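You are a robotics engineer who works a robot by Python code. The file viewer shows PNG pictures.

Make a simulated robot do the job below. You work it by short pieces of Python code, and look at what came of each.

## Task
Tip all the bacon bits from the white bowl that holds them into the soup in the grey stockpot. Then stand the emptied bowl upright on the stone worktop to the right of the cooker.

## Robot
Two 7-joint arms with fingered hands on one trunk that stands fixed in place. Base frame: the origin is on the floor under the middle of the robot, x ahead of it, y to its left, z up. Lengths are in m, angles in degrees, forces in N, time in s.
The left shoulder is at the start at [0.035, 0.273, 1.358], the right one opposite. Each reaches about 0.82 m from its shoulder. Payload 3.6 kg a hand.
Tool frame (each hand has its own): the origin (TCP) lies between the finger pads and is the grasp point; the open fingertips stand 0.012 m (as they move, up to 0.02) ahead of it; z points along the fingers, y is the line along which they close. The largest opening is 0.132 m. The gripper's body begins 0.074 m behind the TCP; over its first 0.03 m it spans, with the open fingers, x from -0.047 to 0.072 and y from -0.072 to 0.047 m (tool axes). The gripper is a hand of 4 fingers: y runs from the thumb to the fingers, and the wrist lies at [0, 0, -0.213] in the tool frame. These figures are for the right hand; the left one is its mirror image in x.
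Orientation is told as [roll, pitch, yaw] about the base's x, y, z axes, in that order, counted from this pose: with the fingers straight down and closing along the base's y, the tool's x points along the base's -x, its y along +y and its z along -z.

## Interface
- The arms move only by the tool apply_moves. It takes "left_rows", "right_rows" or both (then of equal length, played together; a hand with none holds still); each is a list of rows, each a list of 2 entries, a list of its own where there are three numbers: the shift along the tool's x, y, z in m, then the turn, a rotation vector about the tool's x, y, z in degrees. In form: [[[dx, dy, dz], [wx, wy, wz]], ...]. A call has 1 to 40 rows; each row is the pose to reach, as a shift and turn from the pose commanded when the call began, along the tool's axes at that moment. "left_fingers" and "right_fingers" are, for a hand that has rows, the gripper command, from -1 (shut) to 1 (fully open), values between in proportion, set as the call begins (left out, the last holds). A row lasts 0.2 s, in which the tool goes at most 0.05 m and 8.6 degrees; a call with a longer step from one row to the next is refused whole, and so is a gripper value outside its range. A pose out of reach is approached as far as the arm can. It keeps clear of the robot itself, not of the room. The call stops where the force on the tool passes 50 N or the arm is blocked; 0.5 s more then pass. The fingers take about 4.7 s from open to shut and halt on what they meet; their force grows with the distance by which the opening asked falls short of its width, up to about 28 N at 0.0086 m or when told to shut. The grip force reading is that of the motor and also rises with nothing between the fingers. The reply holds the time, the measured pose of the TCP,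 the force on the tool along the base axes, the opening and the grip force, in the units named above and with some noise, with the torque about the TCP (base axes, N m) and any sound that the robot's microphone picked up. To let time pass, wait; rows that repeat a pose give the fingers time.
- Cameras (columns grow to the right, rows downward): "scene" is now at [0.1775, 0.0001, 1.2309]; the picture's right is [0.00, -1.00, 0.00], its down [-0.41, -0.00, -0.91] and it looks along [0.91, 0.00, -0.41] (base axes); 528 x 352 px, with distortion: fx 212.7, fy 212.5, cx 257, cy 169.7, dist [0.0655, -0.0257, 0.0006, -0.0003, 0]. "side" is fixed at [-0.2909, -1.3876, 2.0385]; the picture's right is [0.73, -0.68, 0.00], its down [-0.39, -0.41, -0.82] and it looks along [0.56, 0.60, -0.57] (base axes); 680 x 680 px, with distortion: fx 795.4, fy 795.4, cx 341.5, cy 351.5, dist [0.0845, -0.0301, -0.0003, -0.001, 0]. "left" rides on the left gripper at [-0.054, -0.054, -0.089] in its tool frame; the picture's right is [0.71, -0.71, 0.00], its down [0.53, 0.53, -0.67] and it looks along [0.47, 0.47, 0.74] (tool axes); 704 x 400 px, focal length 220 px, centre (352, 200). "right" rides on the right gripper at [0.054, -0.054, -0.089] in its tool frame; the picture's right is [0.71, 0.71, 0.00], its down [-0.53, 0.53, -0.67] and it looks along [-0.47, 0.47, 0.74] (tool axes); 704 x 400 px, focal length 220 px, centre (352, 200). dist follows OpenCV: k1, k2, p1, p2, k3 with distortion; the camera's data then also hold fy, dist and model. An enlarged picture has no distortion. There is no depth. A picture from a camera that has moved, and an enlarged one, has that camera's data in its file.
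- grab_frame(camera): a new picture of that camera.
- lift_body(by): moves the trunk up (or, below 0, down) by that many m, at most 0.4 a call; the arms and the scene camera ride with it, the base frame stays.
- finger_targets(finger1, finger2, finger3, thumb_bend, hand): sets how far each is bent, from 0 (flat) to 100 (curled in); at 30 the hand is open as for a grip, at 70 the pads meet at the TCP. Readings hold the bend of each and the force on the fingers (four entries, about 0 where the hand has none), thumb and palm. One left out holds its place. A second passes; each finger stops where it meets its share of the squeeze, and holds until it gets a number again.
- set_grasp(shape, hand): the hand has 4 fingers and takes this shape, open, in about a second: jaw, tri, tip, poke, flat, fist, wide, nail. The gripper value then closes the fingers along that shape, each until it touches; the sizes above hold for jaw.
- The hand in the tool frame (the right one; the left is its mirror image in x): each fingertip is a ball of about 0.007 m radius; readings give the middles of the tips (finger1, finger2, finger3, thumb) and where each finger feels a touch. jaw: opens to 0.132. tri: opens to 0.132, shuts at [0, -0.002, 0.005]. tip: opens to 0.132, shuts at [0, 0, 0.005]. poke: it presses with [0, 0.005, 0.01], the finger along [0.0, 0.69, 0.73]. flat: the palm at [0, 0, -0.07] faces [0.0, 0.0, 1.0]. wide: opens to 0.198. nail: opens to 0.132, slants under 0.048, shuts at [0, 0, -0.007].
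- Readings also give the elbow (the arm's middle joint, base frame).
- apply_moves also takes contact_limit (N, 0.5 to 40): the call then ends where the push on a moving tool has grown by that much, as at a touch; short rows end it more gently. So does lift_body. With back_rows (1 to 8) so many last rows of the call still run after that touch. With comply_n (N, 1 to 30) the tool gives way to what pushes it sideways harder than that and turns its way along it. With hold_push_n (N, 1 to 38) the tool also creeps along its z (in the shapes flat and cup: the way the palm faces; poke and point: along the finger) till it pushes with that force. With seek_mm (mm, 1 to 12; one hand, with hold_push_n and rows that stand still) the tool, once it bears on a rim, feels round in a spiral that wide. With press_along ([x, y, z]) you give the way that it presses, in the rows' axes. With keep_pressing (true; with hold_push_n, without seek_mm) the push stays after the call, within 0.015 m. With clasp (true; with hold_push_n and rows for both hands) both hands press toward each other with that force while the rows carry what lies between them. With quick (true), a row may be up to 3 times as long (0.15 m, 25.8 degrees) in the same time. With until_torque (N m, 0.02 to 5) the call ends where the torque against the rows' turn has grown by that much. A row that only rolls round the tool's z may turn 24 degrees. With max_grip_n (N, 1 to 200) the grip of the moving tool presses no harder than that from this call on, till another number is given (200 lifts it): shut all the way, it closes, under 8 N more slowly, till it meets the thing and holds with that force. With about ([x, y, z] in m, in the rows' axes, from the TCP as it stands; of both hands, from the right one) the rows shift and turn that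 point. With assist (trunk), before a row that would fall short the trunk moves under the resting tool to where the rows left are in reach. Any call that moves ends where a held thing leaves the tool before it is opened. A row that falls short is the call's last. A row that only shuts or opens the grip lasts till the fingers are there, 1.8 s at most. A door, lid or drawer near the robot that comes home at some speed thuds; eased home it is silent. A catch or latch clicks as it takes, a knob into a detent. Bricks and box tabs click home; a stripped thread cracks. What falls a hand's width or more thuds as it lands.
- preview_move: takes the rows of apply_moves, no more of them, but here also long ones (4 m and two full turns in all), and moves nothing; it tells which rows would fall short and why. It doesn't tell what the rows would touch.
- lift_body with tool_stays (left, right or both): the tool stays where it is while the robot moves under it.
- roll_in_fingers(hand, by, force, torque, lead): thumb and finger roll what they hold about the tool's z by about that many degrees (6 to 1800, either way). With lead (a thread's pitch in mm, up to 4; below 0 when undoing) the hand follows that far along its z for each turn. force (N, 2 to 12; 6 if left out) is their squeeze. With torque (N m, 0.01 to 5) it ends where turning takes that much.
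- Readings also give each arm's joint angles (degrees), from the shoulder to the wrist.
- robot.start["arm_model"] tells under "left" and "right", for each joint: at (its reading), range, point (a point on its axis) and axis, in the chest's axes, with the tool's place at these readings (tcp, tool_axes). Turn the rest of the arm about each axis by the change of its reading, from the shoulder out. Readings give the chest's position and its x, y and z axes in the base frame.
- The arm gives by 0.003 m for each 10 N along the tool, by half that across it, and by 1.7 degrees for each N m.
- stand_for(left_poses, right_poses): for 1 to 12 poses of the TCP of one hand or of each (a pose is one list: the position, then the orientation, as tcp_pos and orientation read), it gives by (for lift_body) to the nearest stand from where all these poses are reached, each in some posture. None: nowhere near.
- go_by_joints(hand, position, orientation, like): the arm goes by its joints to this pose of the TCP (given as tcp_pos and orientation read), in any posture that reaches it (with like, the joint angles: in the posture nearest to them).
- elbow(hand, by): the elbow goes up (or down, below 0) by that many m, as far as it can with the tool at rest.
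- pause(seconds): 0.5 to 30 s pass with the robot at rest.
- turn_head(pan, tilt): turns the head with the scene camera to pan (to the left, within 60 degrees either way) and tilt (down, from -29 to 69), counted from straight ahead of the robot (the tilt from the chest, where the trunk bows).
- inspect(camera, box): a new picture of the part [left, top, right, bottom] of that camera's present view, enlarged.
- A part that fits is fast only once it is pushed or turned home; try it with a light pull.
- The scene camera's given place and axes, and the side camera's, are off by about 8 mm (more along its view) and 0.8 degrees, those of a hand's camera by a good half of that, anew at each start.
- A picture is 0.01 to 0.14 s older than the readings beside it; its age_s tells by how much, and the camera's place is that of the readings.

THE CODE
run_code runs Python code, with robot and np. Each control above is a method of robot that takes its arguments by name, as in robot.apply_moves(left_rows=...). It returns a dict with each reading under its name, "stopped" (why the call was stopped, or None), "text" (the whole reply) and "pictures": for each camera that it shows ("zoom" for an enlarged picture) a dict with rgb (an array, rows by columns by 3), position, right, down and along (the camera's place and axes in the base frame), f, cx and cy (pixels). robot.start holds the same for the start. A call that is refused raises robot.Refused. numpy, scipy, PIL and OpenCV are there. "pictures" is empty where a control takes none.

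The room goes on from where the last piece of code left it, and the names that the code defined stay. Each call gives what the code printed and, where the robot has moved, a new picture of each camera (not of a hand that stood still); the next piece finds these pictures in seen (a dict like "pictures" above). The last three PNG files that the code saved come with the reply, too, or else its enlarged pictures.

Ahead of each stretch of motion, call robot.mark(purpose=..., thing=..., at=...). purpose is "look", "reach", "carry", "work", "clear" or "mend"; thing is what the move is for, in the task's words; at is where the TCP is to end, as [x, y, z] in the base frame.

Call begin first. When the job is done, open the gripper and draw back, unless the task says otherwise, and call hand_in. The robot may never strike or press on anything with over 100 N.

Request:
begin()

```text
The code runs in /workdir/runs/start0.
time_s: 0.0
left_tcp_pos: [0.2894, -0.0061, 1.4716]
left_orientation: [0.0, 0.1, 0.0]
left_ft_force: [0.4, 0.0, -0.5]
left_ft_torque: [0.0, 0.02, -0.01]
left_grip_width: 0.1318
left_finger_force: 0.1
left_shape: jaw
left_bend: [30.0, 30.0, 30.0, 30.0]
left_finger forces: [0.0, 0.0, 0.0, 0.0, 0.0, 0.0]
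left_fingertips: [[-0.0729, -0.0003, 0.0051], [-0.0001, 0.0727, 0.0049], [0.073, -0.001, 0.005], [-0.0005, -0.0732, 0.005]]
left_joint angles: [131.4, 31.9, -65.0, 79.2, -47.8, 108.3, -1.9]
left_elbow: [0.2606, 0.2621, 1.5753]
right_tcp_pos: [0.2294, -0.27, 1.4518]
right_orientation: [0.0, 0.0, -0.1]
right_ft_force: [-0.4, -0.1, 0.2]
right_ft_torque: [0.01, -0.01, -0.01]
right_grip_width: 0.132
right_finger_force: 0.1
right_shape: jaw
right_bend: [30.0, 30.0, 30.0, 30.0]
right_finger forces: [0.1, 0.0, 0.0, 0.0, 0.1, 0.0]
right_fingertips: [[0.0714, 0.0007, 0.0045], [0.0006, 0.0716, 0.0051], [-0.0714, 0.0008, 0.0055], [0.0004, -0.073, 0.0046]]
right_joint angles: [11.8, 146.7, 30.9, 108.8, -21.2, 98.7, 129.7]
right_elbow: [0.0045, -0.4386, 1.5951]
trunk travel left (down, up): [-0.602, 0.074]
chest position: [0.0, 0.0003, 1.3247]
chest axes: [[1.0, -0.0003, -0.0019], [0.0003, 1.0, 0.0], [0.0019, 0.0, 1.0]]
head pan, tilt: [0.1, 24.2]
at 0 s; pictures: scene, right, left, side
```

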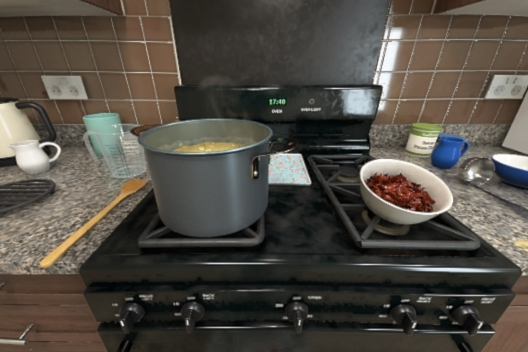

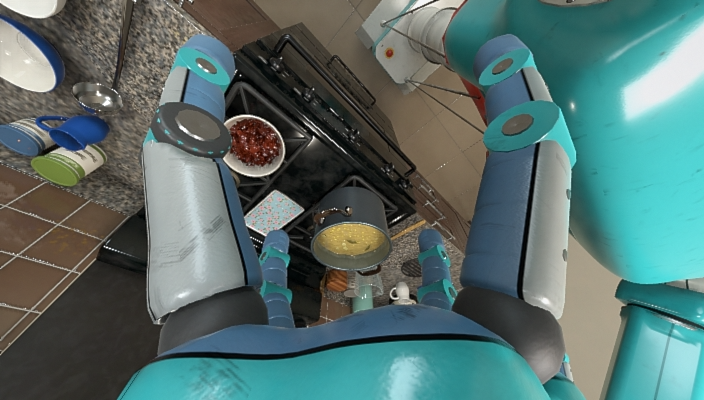

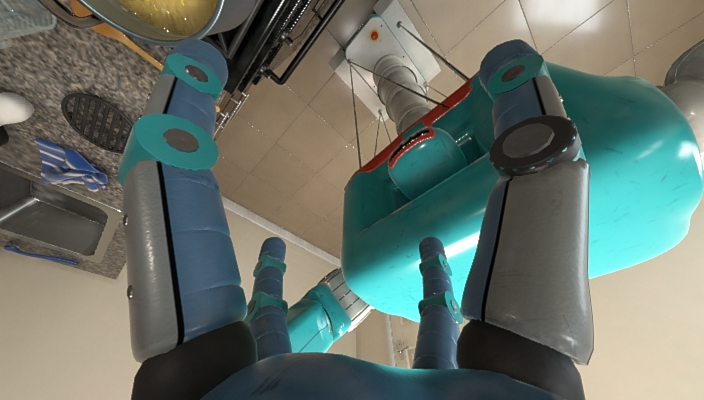

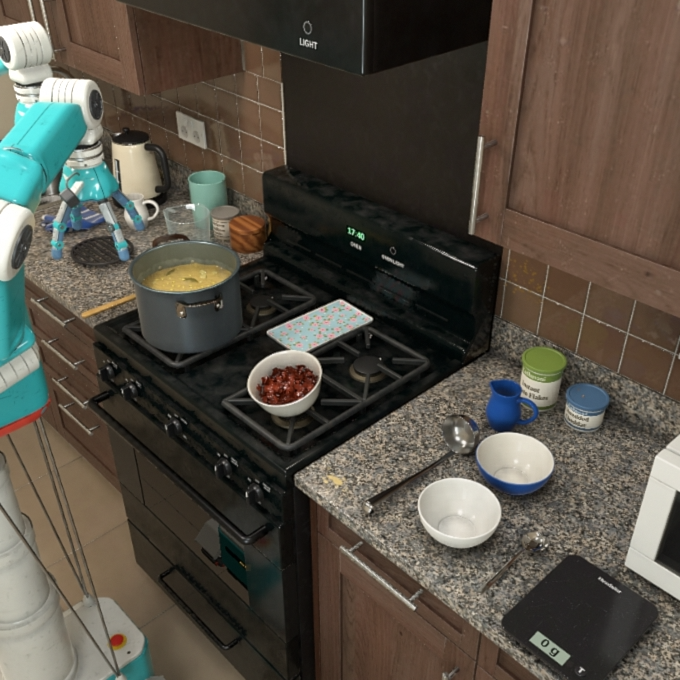

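```python
import numpy as np, cv2, json
from PIL import Image
S=robot.start
print(S.keys())
for k,p in S['pictures'].items():
    print(k,{a:(b if a!='rgb' else b.shape) for a,b in p.items()})
print(S['arm_model'])
z1=robot.inspect(camera='scene',box=[340,130,480,260])
z2=robot.inspect(camera='side',box=[220,320,350,450])
z3=robot.inspect(camera='right',box=[200,90,320,210])
for z in (z1,z2,z3):
    p=z['pictures']['zoom']; print({a:(b if a!='rgb' else b.shape) for a,b in p.items()})
```

```text
dict_keys(['stopped', 'text', 'time_s', 'left_tcp_pos', 'left_orientation', 'left_ft_force', 'left_ft_torque', 'left_grip_width', 'left_finger_force', 'left_shape', 'left_bend', 'left_finger forces', 'left_fingertips', 'left_joint angles', 'left_elbow', 'right_tcp_pos', 'right_orientation', 'right_ft_force', 'right_ft_torque', 'right_grip_width', 'right_finger_force', 'right_shape', 'right_bend', 'right_finger forces', 'right_fingertips', 'right_joint angles', 'right_elbow', 'trunk travel left (down, up)', 'chest position', 'chest axes', 'head pan, tilt', 'pictures', 'arm_model'])
scene {'position': array([1.7750e-01, 1.0000e-04, 1.2309e+00]), 'right': array([ 0.0015, -1.    ,  0.    ]), 'down': array([-4.111e-01, -6.000e-04, -9.116e-01]), 'along': array([ 0.9116,  0.0014, -0.4111]), 'f': 212.7, 'cx': 257.0, 'cy': 169.7, 'fy': 212.5, 'dist': array([ 0.0655, -0.0257,  0.0006, -0.0003,  0.    ]), 'model': 'radial', 'age_s': 0.033, 'rgb': (352, 528, 3)}
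right {'position': array([ 0.1758, -0.3234,  1.5425]), 'right': array([-0.7074,  0.7069,  0.0016]), 'down': array([0.5269, 0.5257, 0.6678]), 'along': array([ 0.4712,  0.4732, -0.7443]), 'f': 219.8, 'cx': 352.0, 'cy': 200.0, 'age_s': 0.034, 'rgb': (400, 704, 3)}
left {'position': array([ 0.344 , -0.0607,  1.5601]), 'right': array([-7.067e-01, -7.075e-01,  3.000e-04]), 'down': array([-0.5263,  0.526 ,  0.668 ]), 'along': array([-0.4729,  0.4719, -0.7441]), 'f': 219.8, 'cx': 352.0, 'cy': 200.0, 'age_s': 0.026, 'rgb': (400, 704, 3)}
side {'position': array([-0.2909, -1.3876,  2.0385]), 'right': array([ 0.7293, -0.6842,  0.    ]), 'down': array([-0.3882, -0.4139, -0.8234]), 'along': array([ 0.5633,  0.6005, -0.5675]), 'f': 795.4, 'cx': 341.5, 'cy': 351.5, 'fy': 795.4, 'dist': array([ 0.0845, -0.0301, -0.0003, -0.001 ,  0.    ]), 'model': 'radial', 'age_s': 0.025, 'rgb': (680, 680, 3)}
{'left': {'at': [131.41, 31.88, -65.01, 79.16, -47.78, 108.33, -1.9], 'range': [[-66.0, 170.0], [-23.0, 147.0], [-147.0, 147.0], [2.0, 144.0], [-164.0, 164.0], [-115.0, 115.0], [-172.0, 172.0]], 'point': [[0.0193, 0.2146, 0.0015], [0.0344, 0.2728, 0.0334], [0.1022, 0.2778, 0.0977], [0.2575, 0.2609, 0.2531], [0.2817, 0.1804, 0.3007], [0.2878, -0.0054, 0.3624], [0.2879, -0.0054, 0.3074]], 'axis': [[0.0002, -0.9554, -0.2955], [-0.6618, -0.2216, 0.7162], [-0.7251, -0.0532, -0.6866], [0.6802, -0.2105, -0.7021], [-0.0311, 0.9487, -0.3146], [0.9995, 0.0332, 0.0013], [-0.0013, 0.0, 1.0]], 'slides': [False, False, False, False, False, False, False], 'tcp': [0.2881, -0.0054, 0.1495], 'tool_axes': [[-1.0, 0.0, -0.0013], [0.0, 1.0, 0.0], [0.0013, 0.0, -1.0]]}, 'right': {'at': [11.82, 146.71, 30.92, 108.77, -21.21, 98.74, 129.74], 'range': [[-66.0, 170.0], [-23.0, 147.0], [-147.0, 147.0], [2.0, 144.0], [-164.0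, 164.0], [-115.0, 115.0], [-172.0, 172.0]], 'point': [[0.0193, -0.2145, 0.0015], [0.0234, -0.2824, 0.0019], [0.0112, -0.3342, 0.0789], [0.0047, -0.441, 0.2716], [0.0783, -0.3935, 0.3126], [0.2271, -0.2699, 0.3428], [0.2272, -0.2699, 0.2878]], 'axis': [[-0.0002, -0.9553, 0.2956], [-0.9787, -0.0606, -0.1962], [-0.1308, -0.5529, 0.8229], [-0.6387, 0.6819, 0.3566], [0.76, 0.6314, 0.1539], [-0.6389, 0.7693, -0.0009], [0.0021, 0.0006, -1.0]], 'slides': [False, False, False, False, False, False, False], 'tcp': [0.2276, -0.2698, 0.1299], 'tool_axes': [[-1.0, 0.0005, -0.0021], [0.0005, 1.0, 0.0006], [0.0021, 0.0006, -1.0]]}}
{'position': array([1.7750e-01, 1.0000e-04, 1.2309e+00]), 'right': array([ 0.0015, -1.    ,  0.    ]), 'down': array([-4.111e-01, -6.000e-04, -9.116e-01]), 'along': array([ 0.9116,  0.0014, -0.4111]), 'f': 588.6, 'cx': -145.8, 'cy': 108.7, 'age_s': 0.033, 'rgb': (354, 528, 3)}
{'position': array([-0.2909, -1.3876,  2.0385]), 'right': array([ 0.7293, -0.6842,  0.    ]), 'down': array([-0.3882, -0.4139, -0.8234]), 'along': array([ 0.5633,  0.6005, -0.5675]), 'f': 4165.4, 'cx': 634.8, 'cy': 164.6, 'age_s': 0.025, 'rgb': (680, 680, 3)}
{'position': array([ 0.1758, -0.3234,  1.5425]), 'right': array([-0.7074,  0.7069,  0.0016]), 'down': array([0.5269, 0.5257, 0.6678]), 'along': array([ 0.4712,  0.4732, -0.7443]), 'f': 732.5, 'cx': 658.7, 'cy': 366.7, 'age_s': 0.034, 'rgb': (400, 704, 3)}
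at 0 s; pictures: 002_zoom.png, 003_zoom.png, 004_zoom.png
```

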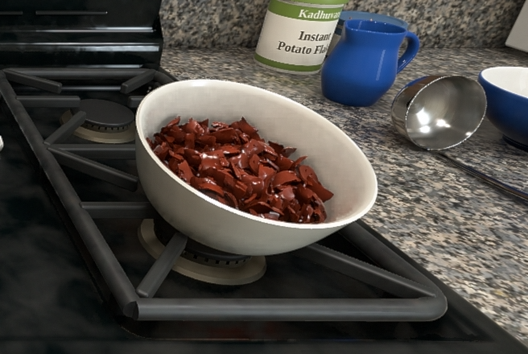

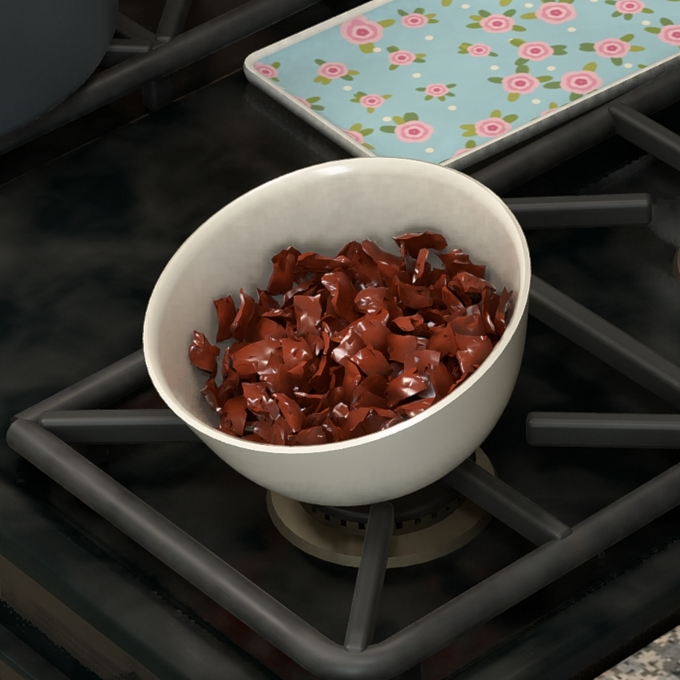

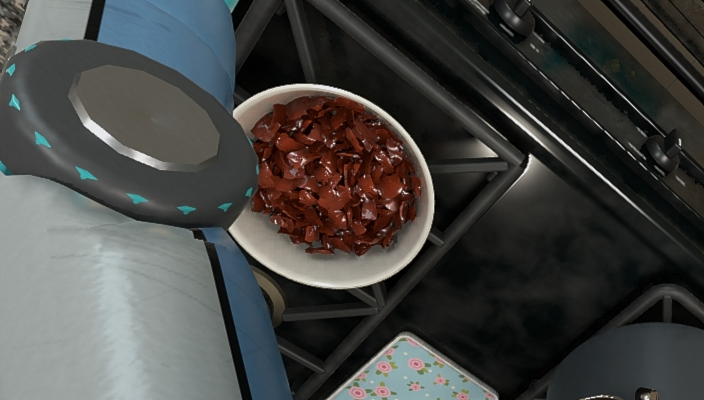

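```python
from scipy.optimize import least_squares
from scipy.spatial.transform import Rotation as Rot
def proj(p,X):
    X=np.atleast_2d(X)-p['position']
    x=X@p['right']; y=X@p['down']; z=X@p['along']
    x=x/z;y=y/z
    if 'dist' in p:
        k1,k2,p1,p2,k3=p['dist']; r2=x*x+y*y
        d=1+k1*r2+k2*r2*r2+k3*r2**3
        x,y=x*d+2*p1*x*y+p2*(r2+2*x*x), y*d+p1*(r2+2*y*y)+2*p2*x*y
    return np.stack([p['f']*x+p['cx'],p.get('fy',p['f'])*y+p['cy']],1)
def ray(p,uv):
    uv=np.atleast_2d(np.array(uv,float))
    if 'dist' in p:
        K=np.array([[p['f'],0,p['cx']],[0,p['fy'],p['cy']],[0,0,1]])
        n=cv2.undistortPoints(uv.reshape(-1,1,2),K,np.array(p['dist'])).reshape(-1,2)
    else:
        n=(uv-[p['cx'],p['cy']])/p['f']
    d=n[:,:1]*p['right']+n[:,1:]*p['down']+p['along']
    return d/np.linalg.norm(d,axis=1,keepdims=True)
def tri(obs):
    A=np.zeros((3,3));b=np.zeros(3)
    for p,uv in obs:
        d=ray(p,uv)[0];M=np.eye(3)-np.outer(d,d);A+=M;b+=M@p['position']
    X=np.linalg.solve(A,b)
    return X,[np.round(np.linalg.norm(np.cross(X-p['position'],ray(p,uv)[0])),4) for p,uv in obs]
def onz(p,uv,z):
    d=ray(p,uv);t=(z-p['position'][2])/d[:,2]
    return p['position']+d*t[:,None]
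def circ(c,n,r,N=360):
    n=np.array(n,float);n/=np.linalg.norm(n)
    a=np.cross([0,1,0],n);a/=np.linalg.norm(a);b=np.cross(n,a)
    t=np.linspace(0,2*np.pi,N,endpoint=False)
    return c+r*(np.cos(t)[:,None]*a+np.sin(t)[:,None]*b)
def fitcirc(obs,x0,flat=False,r=None):
    def res(x):
        c=x[:3];n=np.array([0,0,1.]) if flat else np.array([x[3],x[4],1]);n/=np.linalg.norm(n)
        R=x[5] if r is None else r
        out=[]
        for p,uv in obs:
            P=proj(p,circ(c,n,R,720)).astype(np.float32)
            dist=np.linalg.norm(c-p['position'])
            for q in uv:
                out.append(cv2.pointPolygonTest(P.reshape(-1,1,2),(float(q[0]),float(q[1])),True)/p['f']*dist*1000)
        return np.array(out)
    s=least_squares(res,x0,diff_step=None,x_scale=0.01,jac=lambda x:np.stack([(res(x+e*2e-4)-res(x-e*2e-4))/4e-4 for e in np.eye(6)],1))
    return s.x,np.sqrt(np.mean(s.fun**2))
P1,P2,P3=[z['pictures']['zoom'] for z in (z1,z2,z3)]
o1=[(135,118),(142,97),(165,84),(200,79),(250,86),(300,104),(345,134),(370,166),(377,191),(368,213),(340,226),(300,228),(250,220),(200,196),(165,169),(143,141)]
o2=[(143,340),(155,287),(190,237),(250,190),(310,164),(370,157),(440,166),(495,196),(525,240),(531,280),(520,325),(485,371),(430,413),(370,440),(300,453),(230,445),(180,417),(152,378)]
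o3=[(250,97),(275,86),(305,83),(350,92),(390,115),(420,150),(435,200),(428,238),(400,272),(350,288),(300,282),(260,262),(232,235)]
x,e=fitcirc([(P1,o1),(P2,o2),(P3,o3)],np.array([0.55,-0.3,1.0,0,0,0.08]))
print(x,e)
for ob in [(P1,o1),(P2,o2),(P3,o3)]:
    print(fitcirc([ob],x,r=x[5]))
z4=robot.inspect(camera='scene',box=[120,100,310,260])
z5=robot.inspect(camera='side',box=[110,220,260,370])
z6=robot.inspect(camera='right',box=[300,180,410,290])
```

```text
[ 0.56447007 -0.30041257  1.02266581 -0.26531955 -0.03649835  0.08147717] 5.647712704241615
(array([ 0.5760949 , -0.30015571,  1.02235768, -0.28800377, -0.01579879,
        0.08147717]), np.float64(0.6918784676807985))
(array([ 0.55978749, -0.30174164,  1.02423972, -0.27188723, -0.00205953,
        0.08147717]), np.float64(0.4612157700975917))
(array([ 0.55589662, -0.30748516,  1.02870021, -0.2510755 ,  0.00286922,
        0.08147717]), np.float64(0.2653028079281722))
at 0 s; pictures: 005_zoom.png, 006_zoom.png, 007_zoom.png
```

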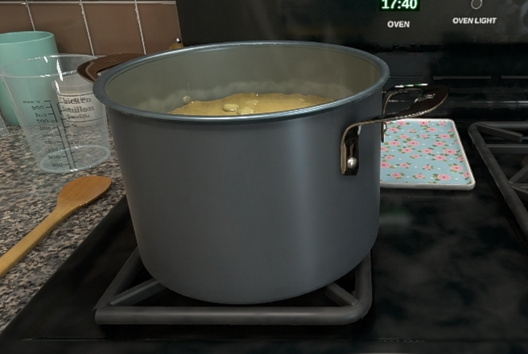

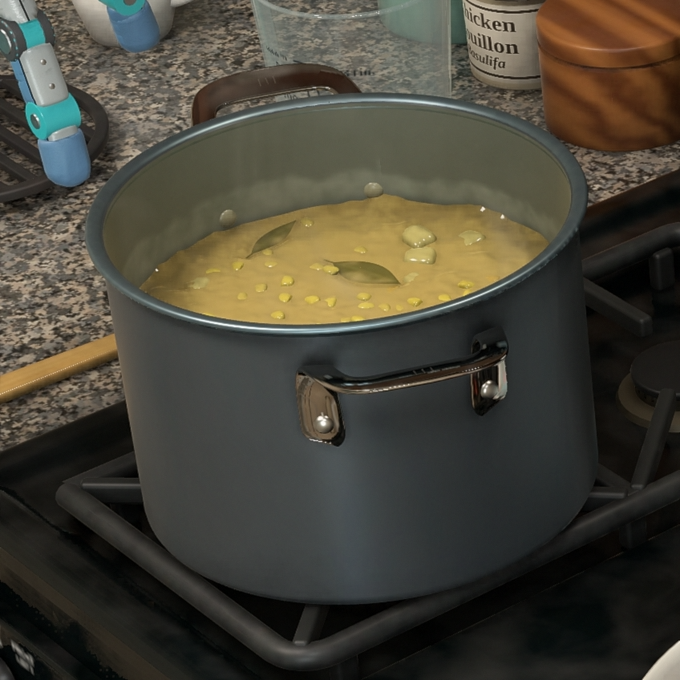

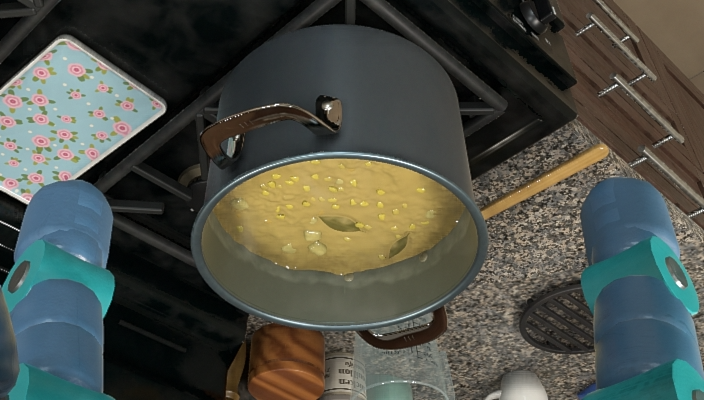

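```python
P4,P5,P6=[z['pictures']['zoom'] for z in (z4,z5,z6)]
o4=[(93,89),(103,74),(135,59),(180,48),(240,41),(300,41),(350,48),(380,58),(390,71),(380,88),(345,103),(290,114),(230,120),(170,119),(120,111),(99,100)]
o5=[(85,236),(100,192),(145,150),(210,118),(290,99),(370,92),(450,99),(520,118),(570,153),(588,195),(575,237),(530,276),(460,309),(380,329),(300,336),(220,329),(150,307),(103,275)]
o6=[(191,245),(203,208),(240,177),(290,158),(340,152),(400,160),(450,182),(480,215),(489,248),(475,283),(435,312),(385,327),(335,331),(280,324),(230,303),(200,274)]
xp,e=fitcirc([(P4,o4),(P5,o5),(P6,o6)],np.array([0.56,0.1,1.12,0,0,0.12]),flat=True)
print(xp,e)
for ob in [(P4,o4),(P5,o5),(P6,o6)]:
    print(fitcirc([ob],xp,r=xp[5]))
z7=robot.inspect(camera='side',box=[290,330,680,680])
z8=robot.inspect(camera='scene',box=[380,100,528,290])
z9=robot.inspect(camera='right',box=[0,0,280,200])
```

```text
[0.58912221 0.09142171 1.12753414 0.         0.         0.12927219] 2.1652916962807542
(array([ 0.60849528,  0.09749196,  1.12207459, -0.01723296,  0.00190644,
        0.12927219]), np.float64(0.41076941208261575))
(array([ 0.58178923,  0.082371  ,  1.13456446, -0.00414592, -0.01234649,
        0.12927219]), np.float64(0.3122603269961123))
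(array([ 5.88708274e-01,  8.94994147e-02,  1.12823242e+00,  2.84770742e-04,
       -4.08314267e-03,  1.29272186e-01]), np.float64(0.6784307867225907))
at 0 s; pictures: 008_zoom.png, 009_zoom.png, 010_zoom.png
```

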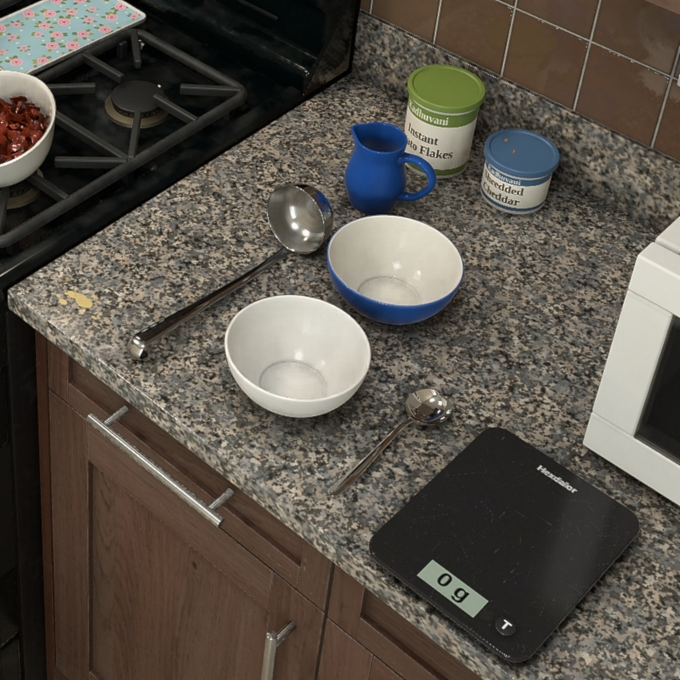

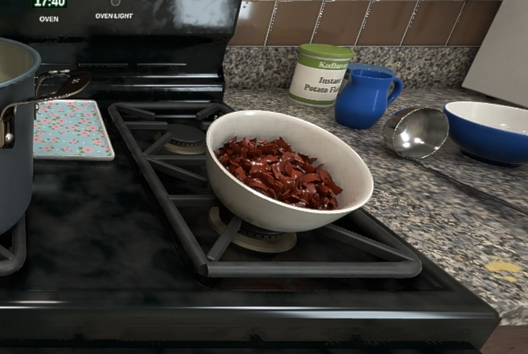

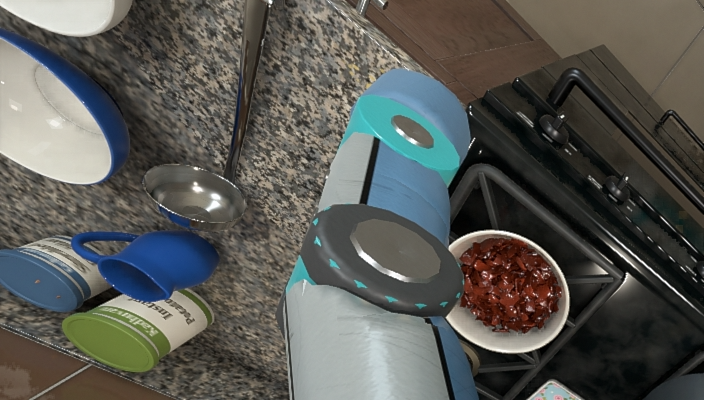

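```python
P7,P8,P9=[z['pictures']['zoom'] for z in (z7,z8,z9)]
PS=S['pictures']
def Rori(o):
    return Rot.from_euler('xyz',o,degrees=True).as_matrix()@np.diag([-1.,1,-1])
def oriR(R):
    return Rot.from_matrix(R@np.diag([-1.,1,-1])).as_euler('xyz',degrees=True)
tips=np.array(S['right_tcp_pos'])+np.array(S['right_fingertips'])@Rori(S['right_orientation']).T
print(tips,proj(PS['side'],tips))
print(tri([(P1,(132,312)),(P2,(15,430)),(P3,(525,160))]))
print(tri([(P1,(437,308)),(P2,(358,663)),(P9,(483,168))]))
print(tri([(P4,(352,163)),(P5,(324,424)),(P6,(334,105))]))
print(tri([(P2,(246,64)),(P6,(165,104))]))
print('stain',tri([(P8,(503,267)),(P7,(78,298))]))
print('corner',tri([(P8,(499,318)),(P7,(9,290))]))
print('green lid',tri([(P8,(326,48)),(P7,(446,86)),(P9,(110,345))]))
za=robot.inspect(camera='side',box=[30,150,160,280])
zb=robot.inspect(camera='side',box=[400,420,570,590])
zc=robot.inspect(camera='side',box=[280,380,490,560])
print(proj(za['pictures']['zoom'],tips))
```

```text
[[ 0.15800133 -0.26917538  1.4473    ]
 [ 0.22892497 -0.19839906  1.4467    ]
 [ 0.30080129 -0.26932462  1.4463    ]
 [ 0.22887259 -0.34299919  1.4472    ]] [[ 61.77958022 255.42932381]
 [ 81.13884949 227.66047913]
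 [142.04997286 228.99500497]
 [127.1992812  257.48814582]]
(array([ 0.47370375, -0.19043203,  0.94055347]), [np.float64(0.0099), np.float64(0.0027), np.float64(0.0084)])
(array([ 0.48394312, -0.40496399,  0.93840867]), [np.float64(0.0084), np.float64(0.0026), np.float64(0.0086)])
(array([5.07458131e-01, 3.98934100e-04, 1.07104388e+00]), [np.float64(0.0043), np.float64(0.0015), np.float64(0.0035)])
(array([ 0.71510302, -0.04231237,  0.94551968]), [np.float64(0.0008), np.float64(0.0008)])
stain (array([ 0.5071763 , -0.51967769,  0.91892879]), [np.float64(0.0056), np.float64(0.0056)])
corner (array([ 0.45389671, -0.4557835 ,  0.91454848]), [np.float64(0.0004), np.float64(0.0004)])
green lid (array([ 1.0074229 , -0.6510567 ,  1.03850401]), [np.float64(0.0076), np.float64(0.0024), np.float64(0.0067)])
[[166.32053317 551.26637226]
 [266.49848774 406.1649626 ]
 [580.37236725 410.83922426]
 [502.66035925 559.97276279]]
at 0 s; pictures: 011_zoom.png, 012_zoom.png, 013_zoom.png
```

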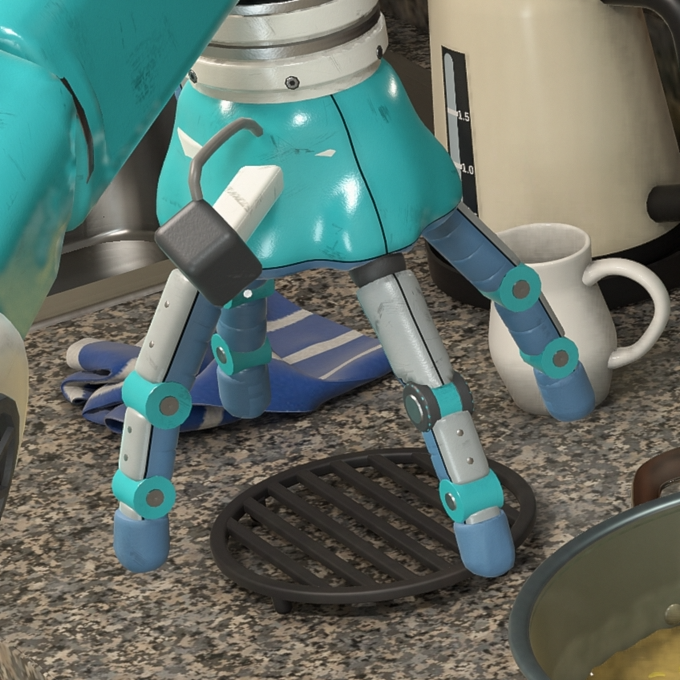

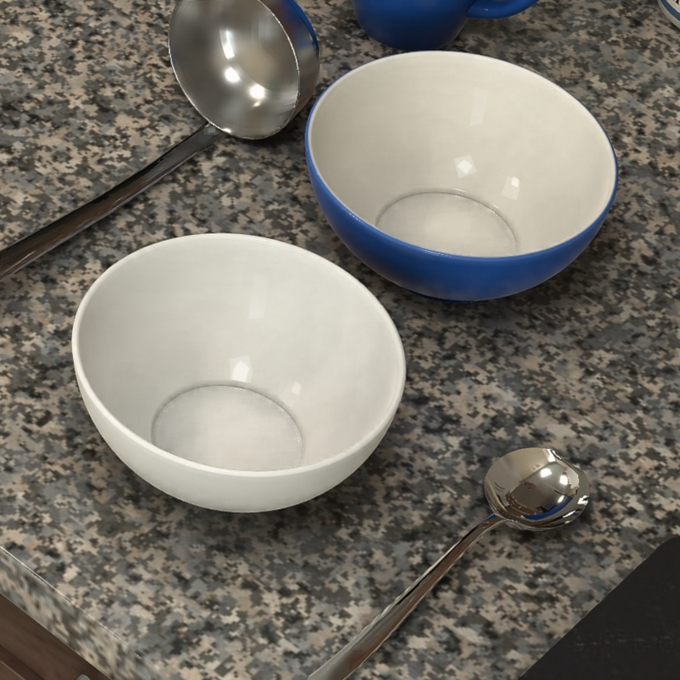

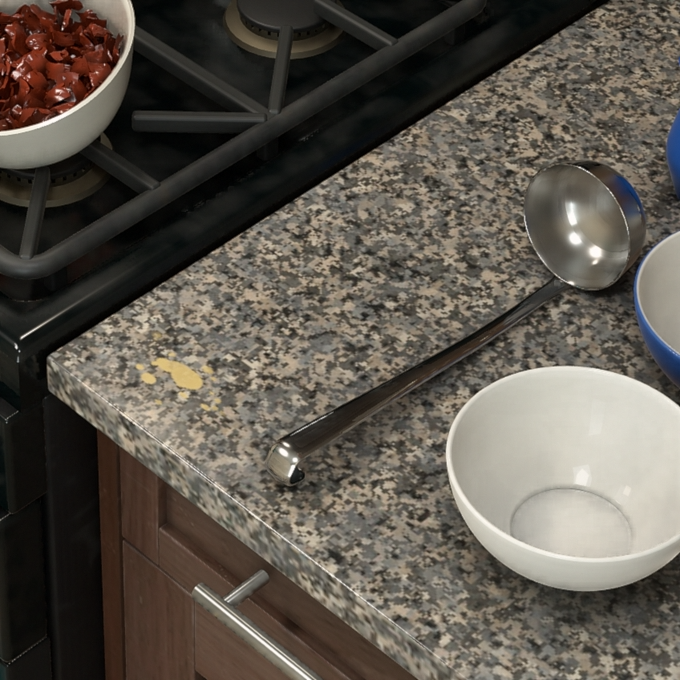

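```python
PA,PB,PC=[z['pictures']['zoom'] for z in (za,zb,zc)]
print(proj(PS['right'],tips))
def corr(p,c):
    q=dict(p); Rc=np.stack([p['right'],p['down'],p['along']],1)
    u,_,vt=np.linalg.svd(Rc);Rc=u@vt
    q['position']=p['position']+Rc@c[:3]
    Rn=Rc@Rot.from_rotvec(c[3:]).as_matrix()
    q['right'],q['down'],q['along']=Rn.T
    return q
cam={id(P1):0,id(P4):0,id(P8):0,id(PS['scene']):0,id(P2):1,id(P5):1,id(P7):1,id(PA):1,id(PB):1,id(PC):1,id(PS['side']):1,id(P3):2,id(P6):2,id(P9):2,id(PS['right']):2}
feats={'gl':[(P1,(132,312)),(P2,(17,432)),(P3,(522,160))],
'gr':[(P1,(435,308)),(P2,(358,663)),(P9,(483,169))],
'rivet':[(P4,(352,163)),(P5,(324,424)),(P6,(334,105))],
'trayl':[(P2,(246,64)),(P6,(165,104))],
'trayr':[(P4,(474,186)),(P6,(65,36))],
'stain':[(P8,(503,267)),(PC,(180,374))],
'corner':[(P8,(499,318)),(PC,(49,358))],
'lid':[(P8,(326,48)),(P7,(446,86)),(P9,(110,345))],
'spout':[(P8,(349,64)),(P7,(353,127)),(P9,(168,298))]}
known=[(PA,uv,X) for uv,X in zip([(141,553),(243,400),(570,402),(488,557)],tips)]
circs=[([(P1,o1),(P2,o2),(P3,o3)],False),([(P4,o4),(P5,o5),(P6,o6)],True)]
def cres(p,uv,c,n,R):
    d=ray(p,uv); t=((c-p['position'])@n)/(d@n); X=p['position']+d*t[:,None]
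    rad=X-c; rr=np.linalg.norm(rad,axis=1); Y=c+rad/rr[:,None]*R
    tang=np.cross(n,rad); m=np.cross(d,tang); m/=np.linalg.norm(m,axis=1,keepdims=True)
    return np.sum((X-Y)*m,1)
def bares(v):
    C=v[:18].reshape(3,6); F=v[18:18+3*len(feats)].reshape(-1,3); Q=v[18+3*len(feats):].reshape(-1,6)
    out=[]
    for i,s in enumerate([1,1,.55]):
        out+=list(C[i,:3]/(np.array([.004,.004,.007])*s))+list(C[i,3:]/(np.radians(.5)*s))
    for X,obs in zip(F,feats.values()):
        for p,uv in obs:
            q=corr(p,C[cam[id(p)]]); out+=list((proj(q,X)[0]-uv)/p['f']*((X-q['position'])@q['along'])/.002)
    for p,uv,X in known:
        q=corr(p,C[cam[id(p)]]); out+=list((proj(q,X)[0]-uv)/p['f']*((X-q['position'])@q['along'])/.0015)
    for (obs,flat),x in zip(circs,Q):
        n=np.array([x[3],x[4],1]);n/=np.linalg.norm(n)
        if flat: out+=list(x[3:5]/.002)
        for p,uv in obs:
            out+=list(cres(corr(p,C[cam[id(p)]]),uv,x[:3],n,x[5])/.001)
    return np.array(out)
v0=np.concatenate([np.zeros(18),np.concatenate([tri(o)[0] for o in feats.values()]),x,xp])
s=least_squares(bares,v0,loss='soft_l1',x_scale=.01)
v=s.x;C=v[:18].reshape(3,6);print(np.round(C[:,:3]*1000,1),np.round(np.degrees(C[:,3:]),2),np.sqrt(np.mean(s.fun**2)))
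for k,X in zip(feats,v[18:18+3*len(feats)].reshape(-1,3)):print(k,X.round(4))
Q=v[18+3*len(feats):].reshape(-1,6);print(Q.round(4))
cov=np.linalg.inv(s.jac.T@s.jac);print(np.sqrt(np.diag(cov))[-12:].round(4))
def ortho(p,z,xr,yr,res=.001):
    xs=np.arange(xr[1],xr[0],-res);ys=np.arange(yr[1],yr[0],-res)
    X,Y=np.meshgrid(xs,ys,indexing='ij');uv=proj(p,np.stack([X.ravel(),Y.ravel(),np.full(X.size,z)],1)).reshape(*X.shape,2).astype(np.float32)
    im=cv2.remap(p['rgb'],uv[...,0],uv[...,1],cv2.INTER_LINEAR)
    for xx in np.arange(np.ceil(xr[0]*10)/10,xr[1],.1):
        r=int((xr[1]-xx)/res);cv2.line(im,(0,r),(im.shape[1],r),(255,255,0),1);cv2.putText(im,'%.1f'%xx,(2,r-2),0,.45,(255,0,0),1)
    for yy in np.arange(np.ceil(yr[0]*10)/10,yr[1],.1):
        c=int((yr[1]-yy)/res);cv2.line(im,(c,0),(c,im.shape[0]),(255,255,0),1);cv2.putText(im,'%.1f'%yy,(c+2,12),0,.45,(255,0,0),1)
    return im
Image.fromarray(ortho(corr(P7,C[1]),0.915,(0.38,1.12),(-1.25,-0.35))).save('o.png')
```

```text
[[478.62256672  89.14741917]
 [423.57077831 242.02605518]
 [281.09382808 242.31259822]
 [221.25737106  83.38401107]]
[[  2.3   1.9 -11.4]
 [ -2.2  -4.3   2.2]
 [ -1.7   0.1  10.5]] [[-0.86 -0.2  -0.12]
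 [-0.26  0.26  0.15]
 [-0.1  -0.03 -0.05]] 0.9474206611267556
gl [ 0.4766 -0.1936  0.9335]
gr [ 0.4838 -0.4066  0.9351]
rivet [0.515  0.0019 1.062 ]
trayl [ 0.731  -0.0334  0.929 ]
trayr [ 0.7262 -0.1585  0.9258]
stain [ 0.5038 -0.5295  0.9151]
corner [ 0.449  -0.4667  0.9146]
lid [ 1.0128 -0.6537  1.0295]
spout [ 0.8824 -0.6129  1.0164]
[[ 5.6570e-01 -3.0310e-01  1.0179e+00 -2.6950e-01 -3.8000e-03  8.1600e-02]
 [ 5.9970e-01  9.7900e-02  1.1173e+00 -5.0000e-04 -1.3000e-03  1.3100e-01]]
[0.0037 0.0038 0.0042 0.008  0.0071 0.0005 0.004  0.0047 0.0039 0.002
 0.0022 0.0008]
at 0 s; pictures: o.png
```

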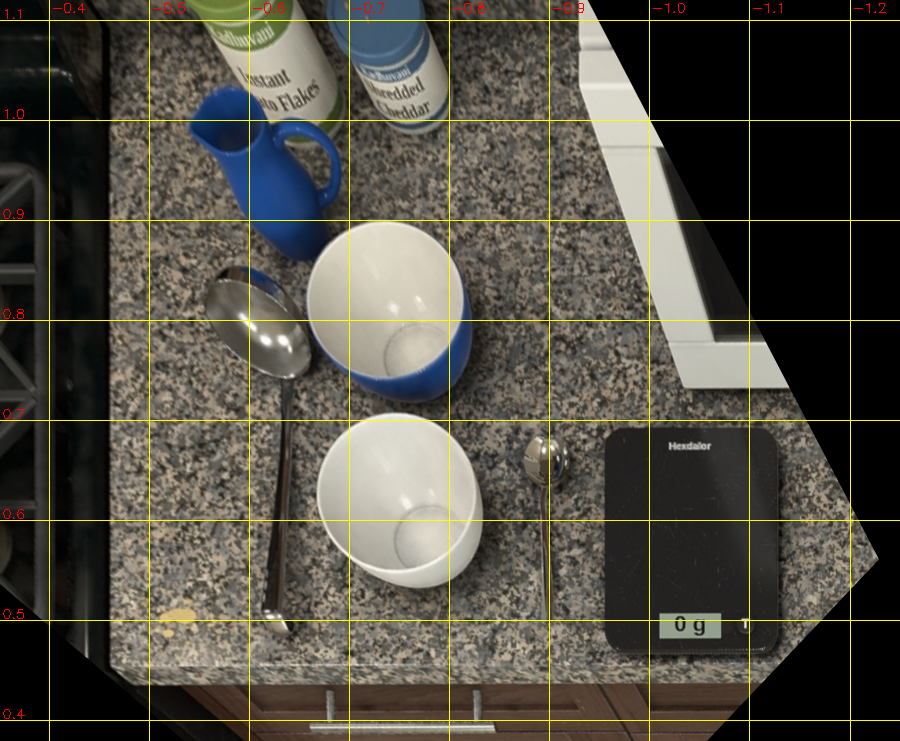

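```python
def onplane(p,uv,c,n):
    d=ray(p,uv);n=np.array(n,float);t=((np.array(c)-p['position'])@n)/(d@n);return p['position']+d*t[:,None]
q=corr(PA,C[1]);T=np.array(S['right_tcp_pos'])
for off in (0.008,0.011):
    print(off,(onplane(q,[(520,288),(560,357),(168,405),(154,496)],T-[0,off,0],[0,1,0])-T).round(4))
print((onplane(q,[(570,402),(141,553),(440,220)],T,[0,1,0])-T).round(4))
print((onplane(q,[(378,268),(436,403),(471,497),(488,557)],T,[1,0,0])-T).round(4))
# bowl profile from silhouette
bc=Q[0,:3];bn=np.array([Q[0,3],Q[0,4],1]);bn/=np.linalg.norm(bn);print(bc,bn)
sil2=[(527,330),(520,370),(505,410),(480,445),(445,476),(400,497),(350,506),(300,501),(250,479),(215,452)]
sil1=[(135,150),(140,180),(155,208),(180,232),(215,250),(255,256),(295,250),(330,236)]
for p,sil,c in [(P2,sil2,C[1]),(P1,sil1,C[0])]:
    q=corr(p,c)
    print([(round(h,3),round(float(np.min(np.linalg.norm(onplane(q,sil,bc-bn*h,bn)-(bc-bn*h),axis=1))),4)) for h in np.arange(0.01,0.09,0.01).tolist()])
zd=robot.inspect(camera='right',box=[120,10,300,190])
ze=robot.inspect(camera='side',box=[0,0,340,340])
```

```text
0.008 [[ 0.0587 -0.008   0.0418]
 [ 0.0685 -0.008   0.0153]
 [-0.0594 -0.008   0.0417]
 [-0.0695 -0.008   0.0156]]
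0.011 [[ 0.0571 -0.011   0.0433]
 [ 0.0669 -0.011   0.0169]
 [-0.0607 -0.011   0.0432]
 [-0.0708 -0.011   0.0171]]
[[ 0.0737  0.     -0.0048]
 [-0.074   0.     -0.0049]
 [ 0.0401  0.      0.0674]]
[[ 0.     -0.0359  0.0758]
 [ 0.     -0.0574  0.04  ]
 [ 0.     -0.0692  0.0135]
 [ 0.     -0.0734 -0.0049]]
[ 0.5656536  -0.30308887  1.01793163] [-0.26017234 -0.00364769  0.96555531]
[(0.01, 0.0813), (0.02, 0.0771), (0.03, 0.0734), (0.04, 0.0705), (0.05, 0.0659), (0.06, 0.06), (0.07, 0.0512), (0.08, 0.0422)]
[(0.01, 0.0819), (0.02, 0.0775), (0.03, 0.0735), (0.04, 0.0709), (0.05, 0.0653), (0.06, 0.0589), (0.07, 0.0502), (0.08, 0.04)]
at 0 s; pictures: 014_zoom.png, 015_zoom.png
```

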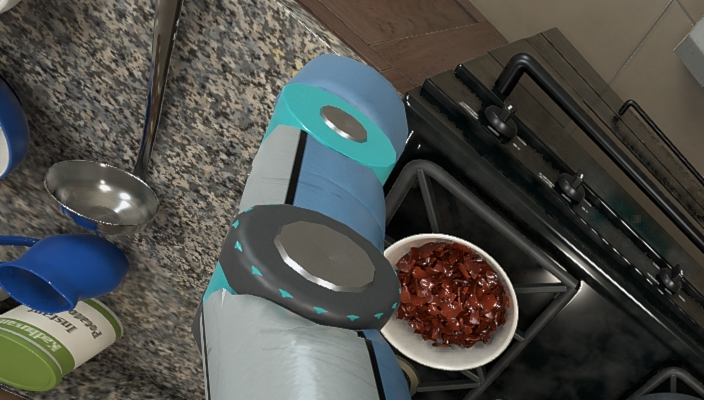

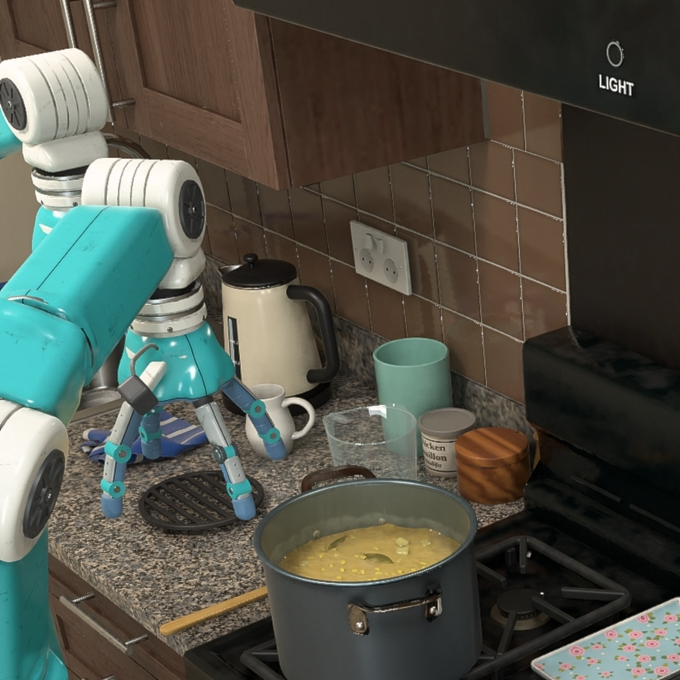

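```python
print('hood',onplane(corr(PS['side'],C[1]),[(363,73),(487,42)],[0,-0.455,0],[0,1,0]))
AM=S['arm_model']['right'];q0=np.array(AM['at']);rng=np.array(AM['range']);PT=np.array(AM['point']);AX=np.array(AM['axis'])
def fk(q,chest=None):
    cp,ca=chest if chest else (np.array(S['chest position']),np.array(S['chest axes']).T)
    R=np.eye(3);t=np.zeros(3);pts=[]
    for i in range(7):
        pts.append(R@PT[i]+t)
        Ri=Rot.from_rotvec(AX[i]/np.linalg.norm(AX[i])*np.radians(q[i]-q0[i])).as_matrix()
        t=t+R@(PT[i]-Ri@PT[i]);R=R@Ri
    return cp+ca@(R@np.array(AM['tcp'])+t),ca@R@np.array(AM['tool_axes']).T,cp+np.array(pts)@ca.T
print(np.linalg.norm(np.diff(PT,axis=0),axis=1),np.linalg.norm(PT[3]-PT[1]),np.linalg.norm(PT[5]-PT[3]))
def ik(p,R,qs,chest=None,w=2e-5):
    def f(q):
        a,b,_=fk(q,chest);return np.concatenate([a-p,0.2*Rot.from_matrix(b@R.T).as_rotvec(),w*(q-qs)])
    s=least_squares(f,np.clip(qs,rng[:,0]+1,rng[:,1]-1),bounds=(rng[:,0],rng[:,1]));return s.x,np.linalg.norm(s.fun[:6])
pc=Q[1,:3].copy()
def Rz(a):return Rot.from_euler('z',a,degrees=True).as_matrix()
def align(n):
    a=np.cross([0,0,1],n);return Rot.from_rotvec(a/np.linalg.norm(a)*np.arcsin(np.linalg.norm(a))).as_matrix()
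ZR=-0.014
def pourpose(az,phi,s,h,lipdir):
    u=np.array([np.cos(np.radians(az)),np.sin(np.radians(az)),0]);l=np.array([*lipdir,0.])/np.sqrt(2)
    l0=Rori([0,0,0])@l;yaw=az-np.degrees(np.arctan2(l0[1],l0[0]))
    R=Rot.from_rotvec(np.cross([0,0,1],u)*np.radians(phi)).as_matrix()@Rori([0,0,yaw])
    lip=pc+u*s+[0,0,h];return lip-R@(l*0.08+[0,0,ZR]),R
def pose6(p,R):return [*map(float,p),*map(float,oriR(R))]
for xx in (0.55,0.57,0.60,0.63):
    print(xx,robot.stand_for(right_poses=[[xx,-0.545,0.975,0,0,90]])['text'])
for az in (-100,-120,-140):
  for ld in ((1,1),(-1,1),(-1,-1)):
    ps=[pose6(*pourpose(az,phi,s,h,ld)) for phi,s,h in ((30,0.03,0.07),(50,0,0.04),(90,-0.01,0.03),(130,0.02,0.09))]
    print(az,ld,robot.stand_for(right_poses=ps)['text'])
```

```text
hood [[ 0.63816393 -0.455       1.67159932]
 [ 0.95678152 -0.455       1.66346222]]
[0.06802485 0.09360064 0.22041275 0.09671716 0.19578161 0.05500009] 0.313435384090565 0.2894933677996786
0.55 by: None
0.57 by: None
0.6 by: None
0.63 by: None
-100 (1, 1) by: None
-100 (-1, 1) by: None
-100 (-1, -1) by: None
-120 (1, 1) by: None
-120 (-1, 1) by: None
-120 (-1, -1) by: None
-140 (1, 1) by: None
-140 (-1, 1) by: None
-140 (-1, -1) by: None
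at 0 s; pictures: scene, side
```

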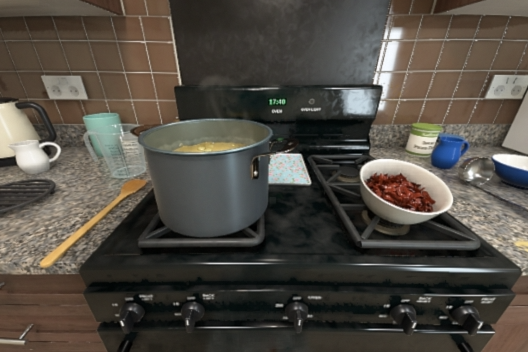

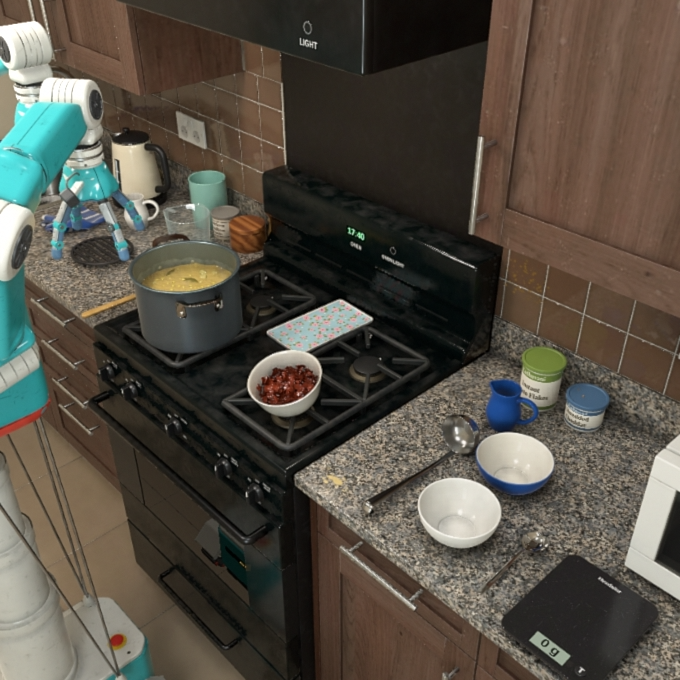

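```python
def sf(ps,left=False):
    r=robot.stand_for(left_poses=ps) if left else robot.stand_for(right_poses=ps)
    return r['by']
print(robot.stand_for(right_poses=[[0.4,-0.3,1.1,0,0,0]]))
for xx in (0.45,0.48,0.50,0.52,0.54):
    print('place',xx,[sf([[xx,-0.53,0.975,0,0,yw]]) for yw in (0,90)])
for xx in (0.52,0.56,0.58,0.6,0.62,0.66):
    print('ahead',xx,[sf([[xx,-0.28,z,0,0,45]]) for z in (0.6,0.8,0.975)])
print('grasp',sf([[0.569,-0.303,1.004,0,-15,0]]), Rori([0,-15,0])[:,2])
for tilt in (5,10,15,20,30):
    print('tilt',tilt,[sf([[xx,-0.54,0.975,0,-tilt,-25]]) for xx in (0.54,0.56,0.58,0.6,0.62)])
for az in (-100,-120,-140):
    print(az,[sf([pose6(*pourpose(az,phi,s,h,(1,1)))]) for phi,s,h in ((30,0.08,0.07),(30,0.03,0.07),(50,0.04,0.04),(50,0,0.04),(70,0,0.04),(90,-0.01,0.03),(130,0.02,0.09))])
```

```text
{'stopped': None, 'text': 'by: 0.0', 'by': 0.0, 'pictures': {}}
place 0.45 [-0.1, -0.1]
place 0.48 [-0.1, -0.1]
place 0.5 [-0.1, -0.1]
place 0.52 [-0.1, -0.1]
place 0.54 [-0.1, -0.1]
ahead 0.52 [-0.4, -0.3, -0.1]
ahead 0.56 [-0.5, -0.4, -0.1]
ahead 0.58 [-0.6, -0.4, -0.1]
ahead 0.6 [-0.6, -0.4, -0.2]
ahead 0.62 [-0.6, -0.4, None]
ahead 0.66 [-0.6, None, None]
grasp -0.1 [ 0.25881905  0.         -0.96592583]
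tilt 5 [-0.1, -0.2, None, None, None]
tilt 10 [-0.1, -0.1, -0.2, None, None]
tilt 15 [-0.1, -0.1, -0.1, -0.2, None]
tilt 20 [-0.2, -0.2, -0.2, -0.2, -0.2]
tilt 30 [-0.1, -0.2, -0.2, -0.2, -0.2]
-100 [None, None, None, None, None, None, -0.2]
-120 [None, None, 0.0, None, 0.0, -0.1, -0.2]
-140 [None, None, 0.0, None, 0.0, -0.1, -0.1]
at 0 s; pictures: scene, side
```

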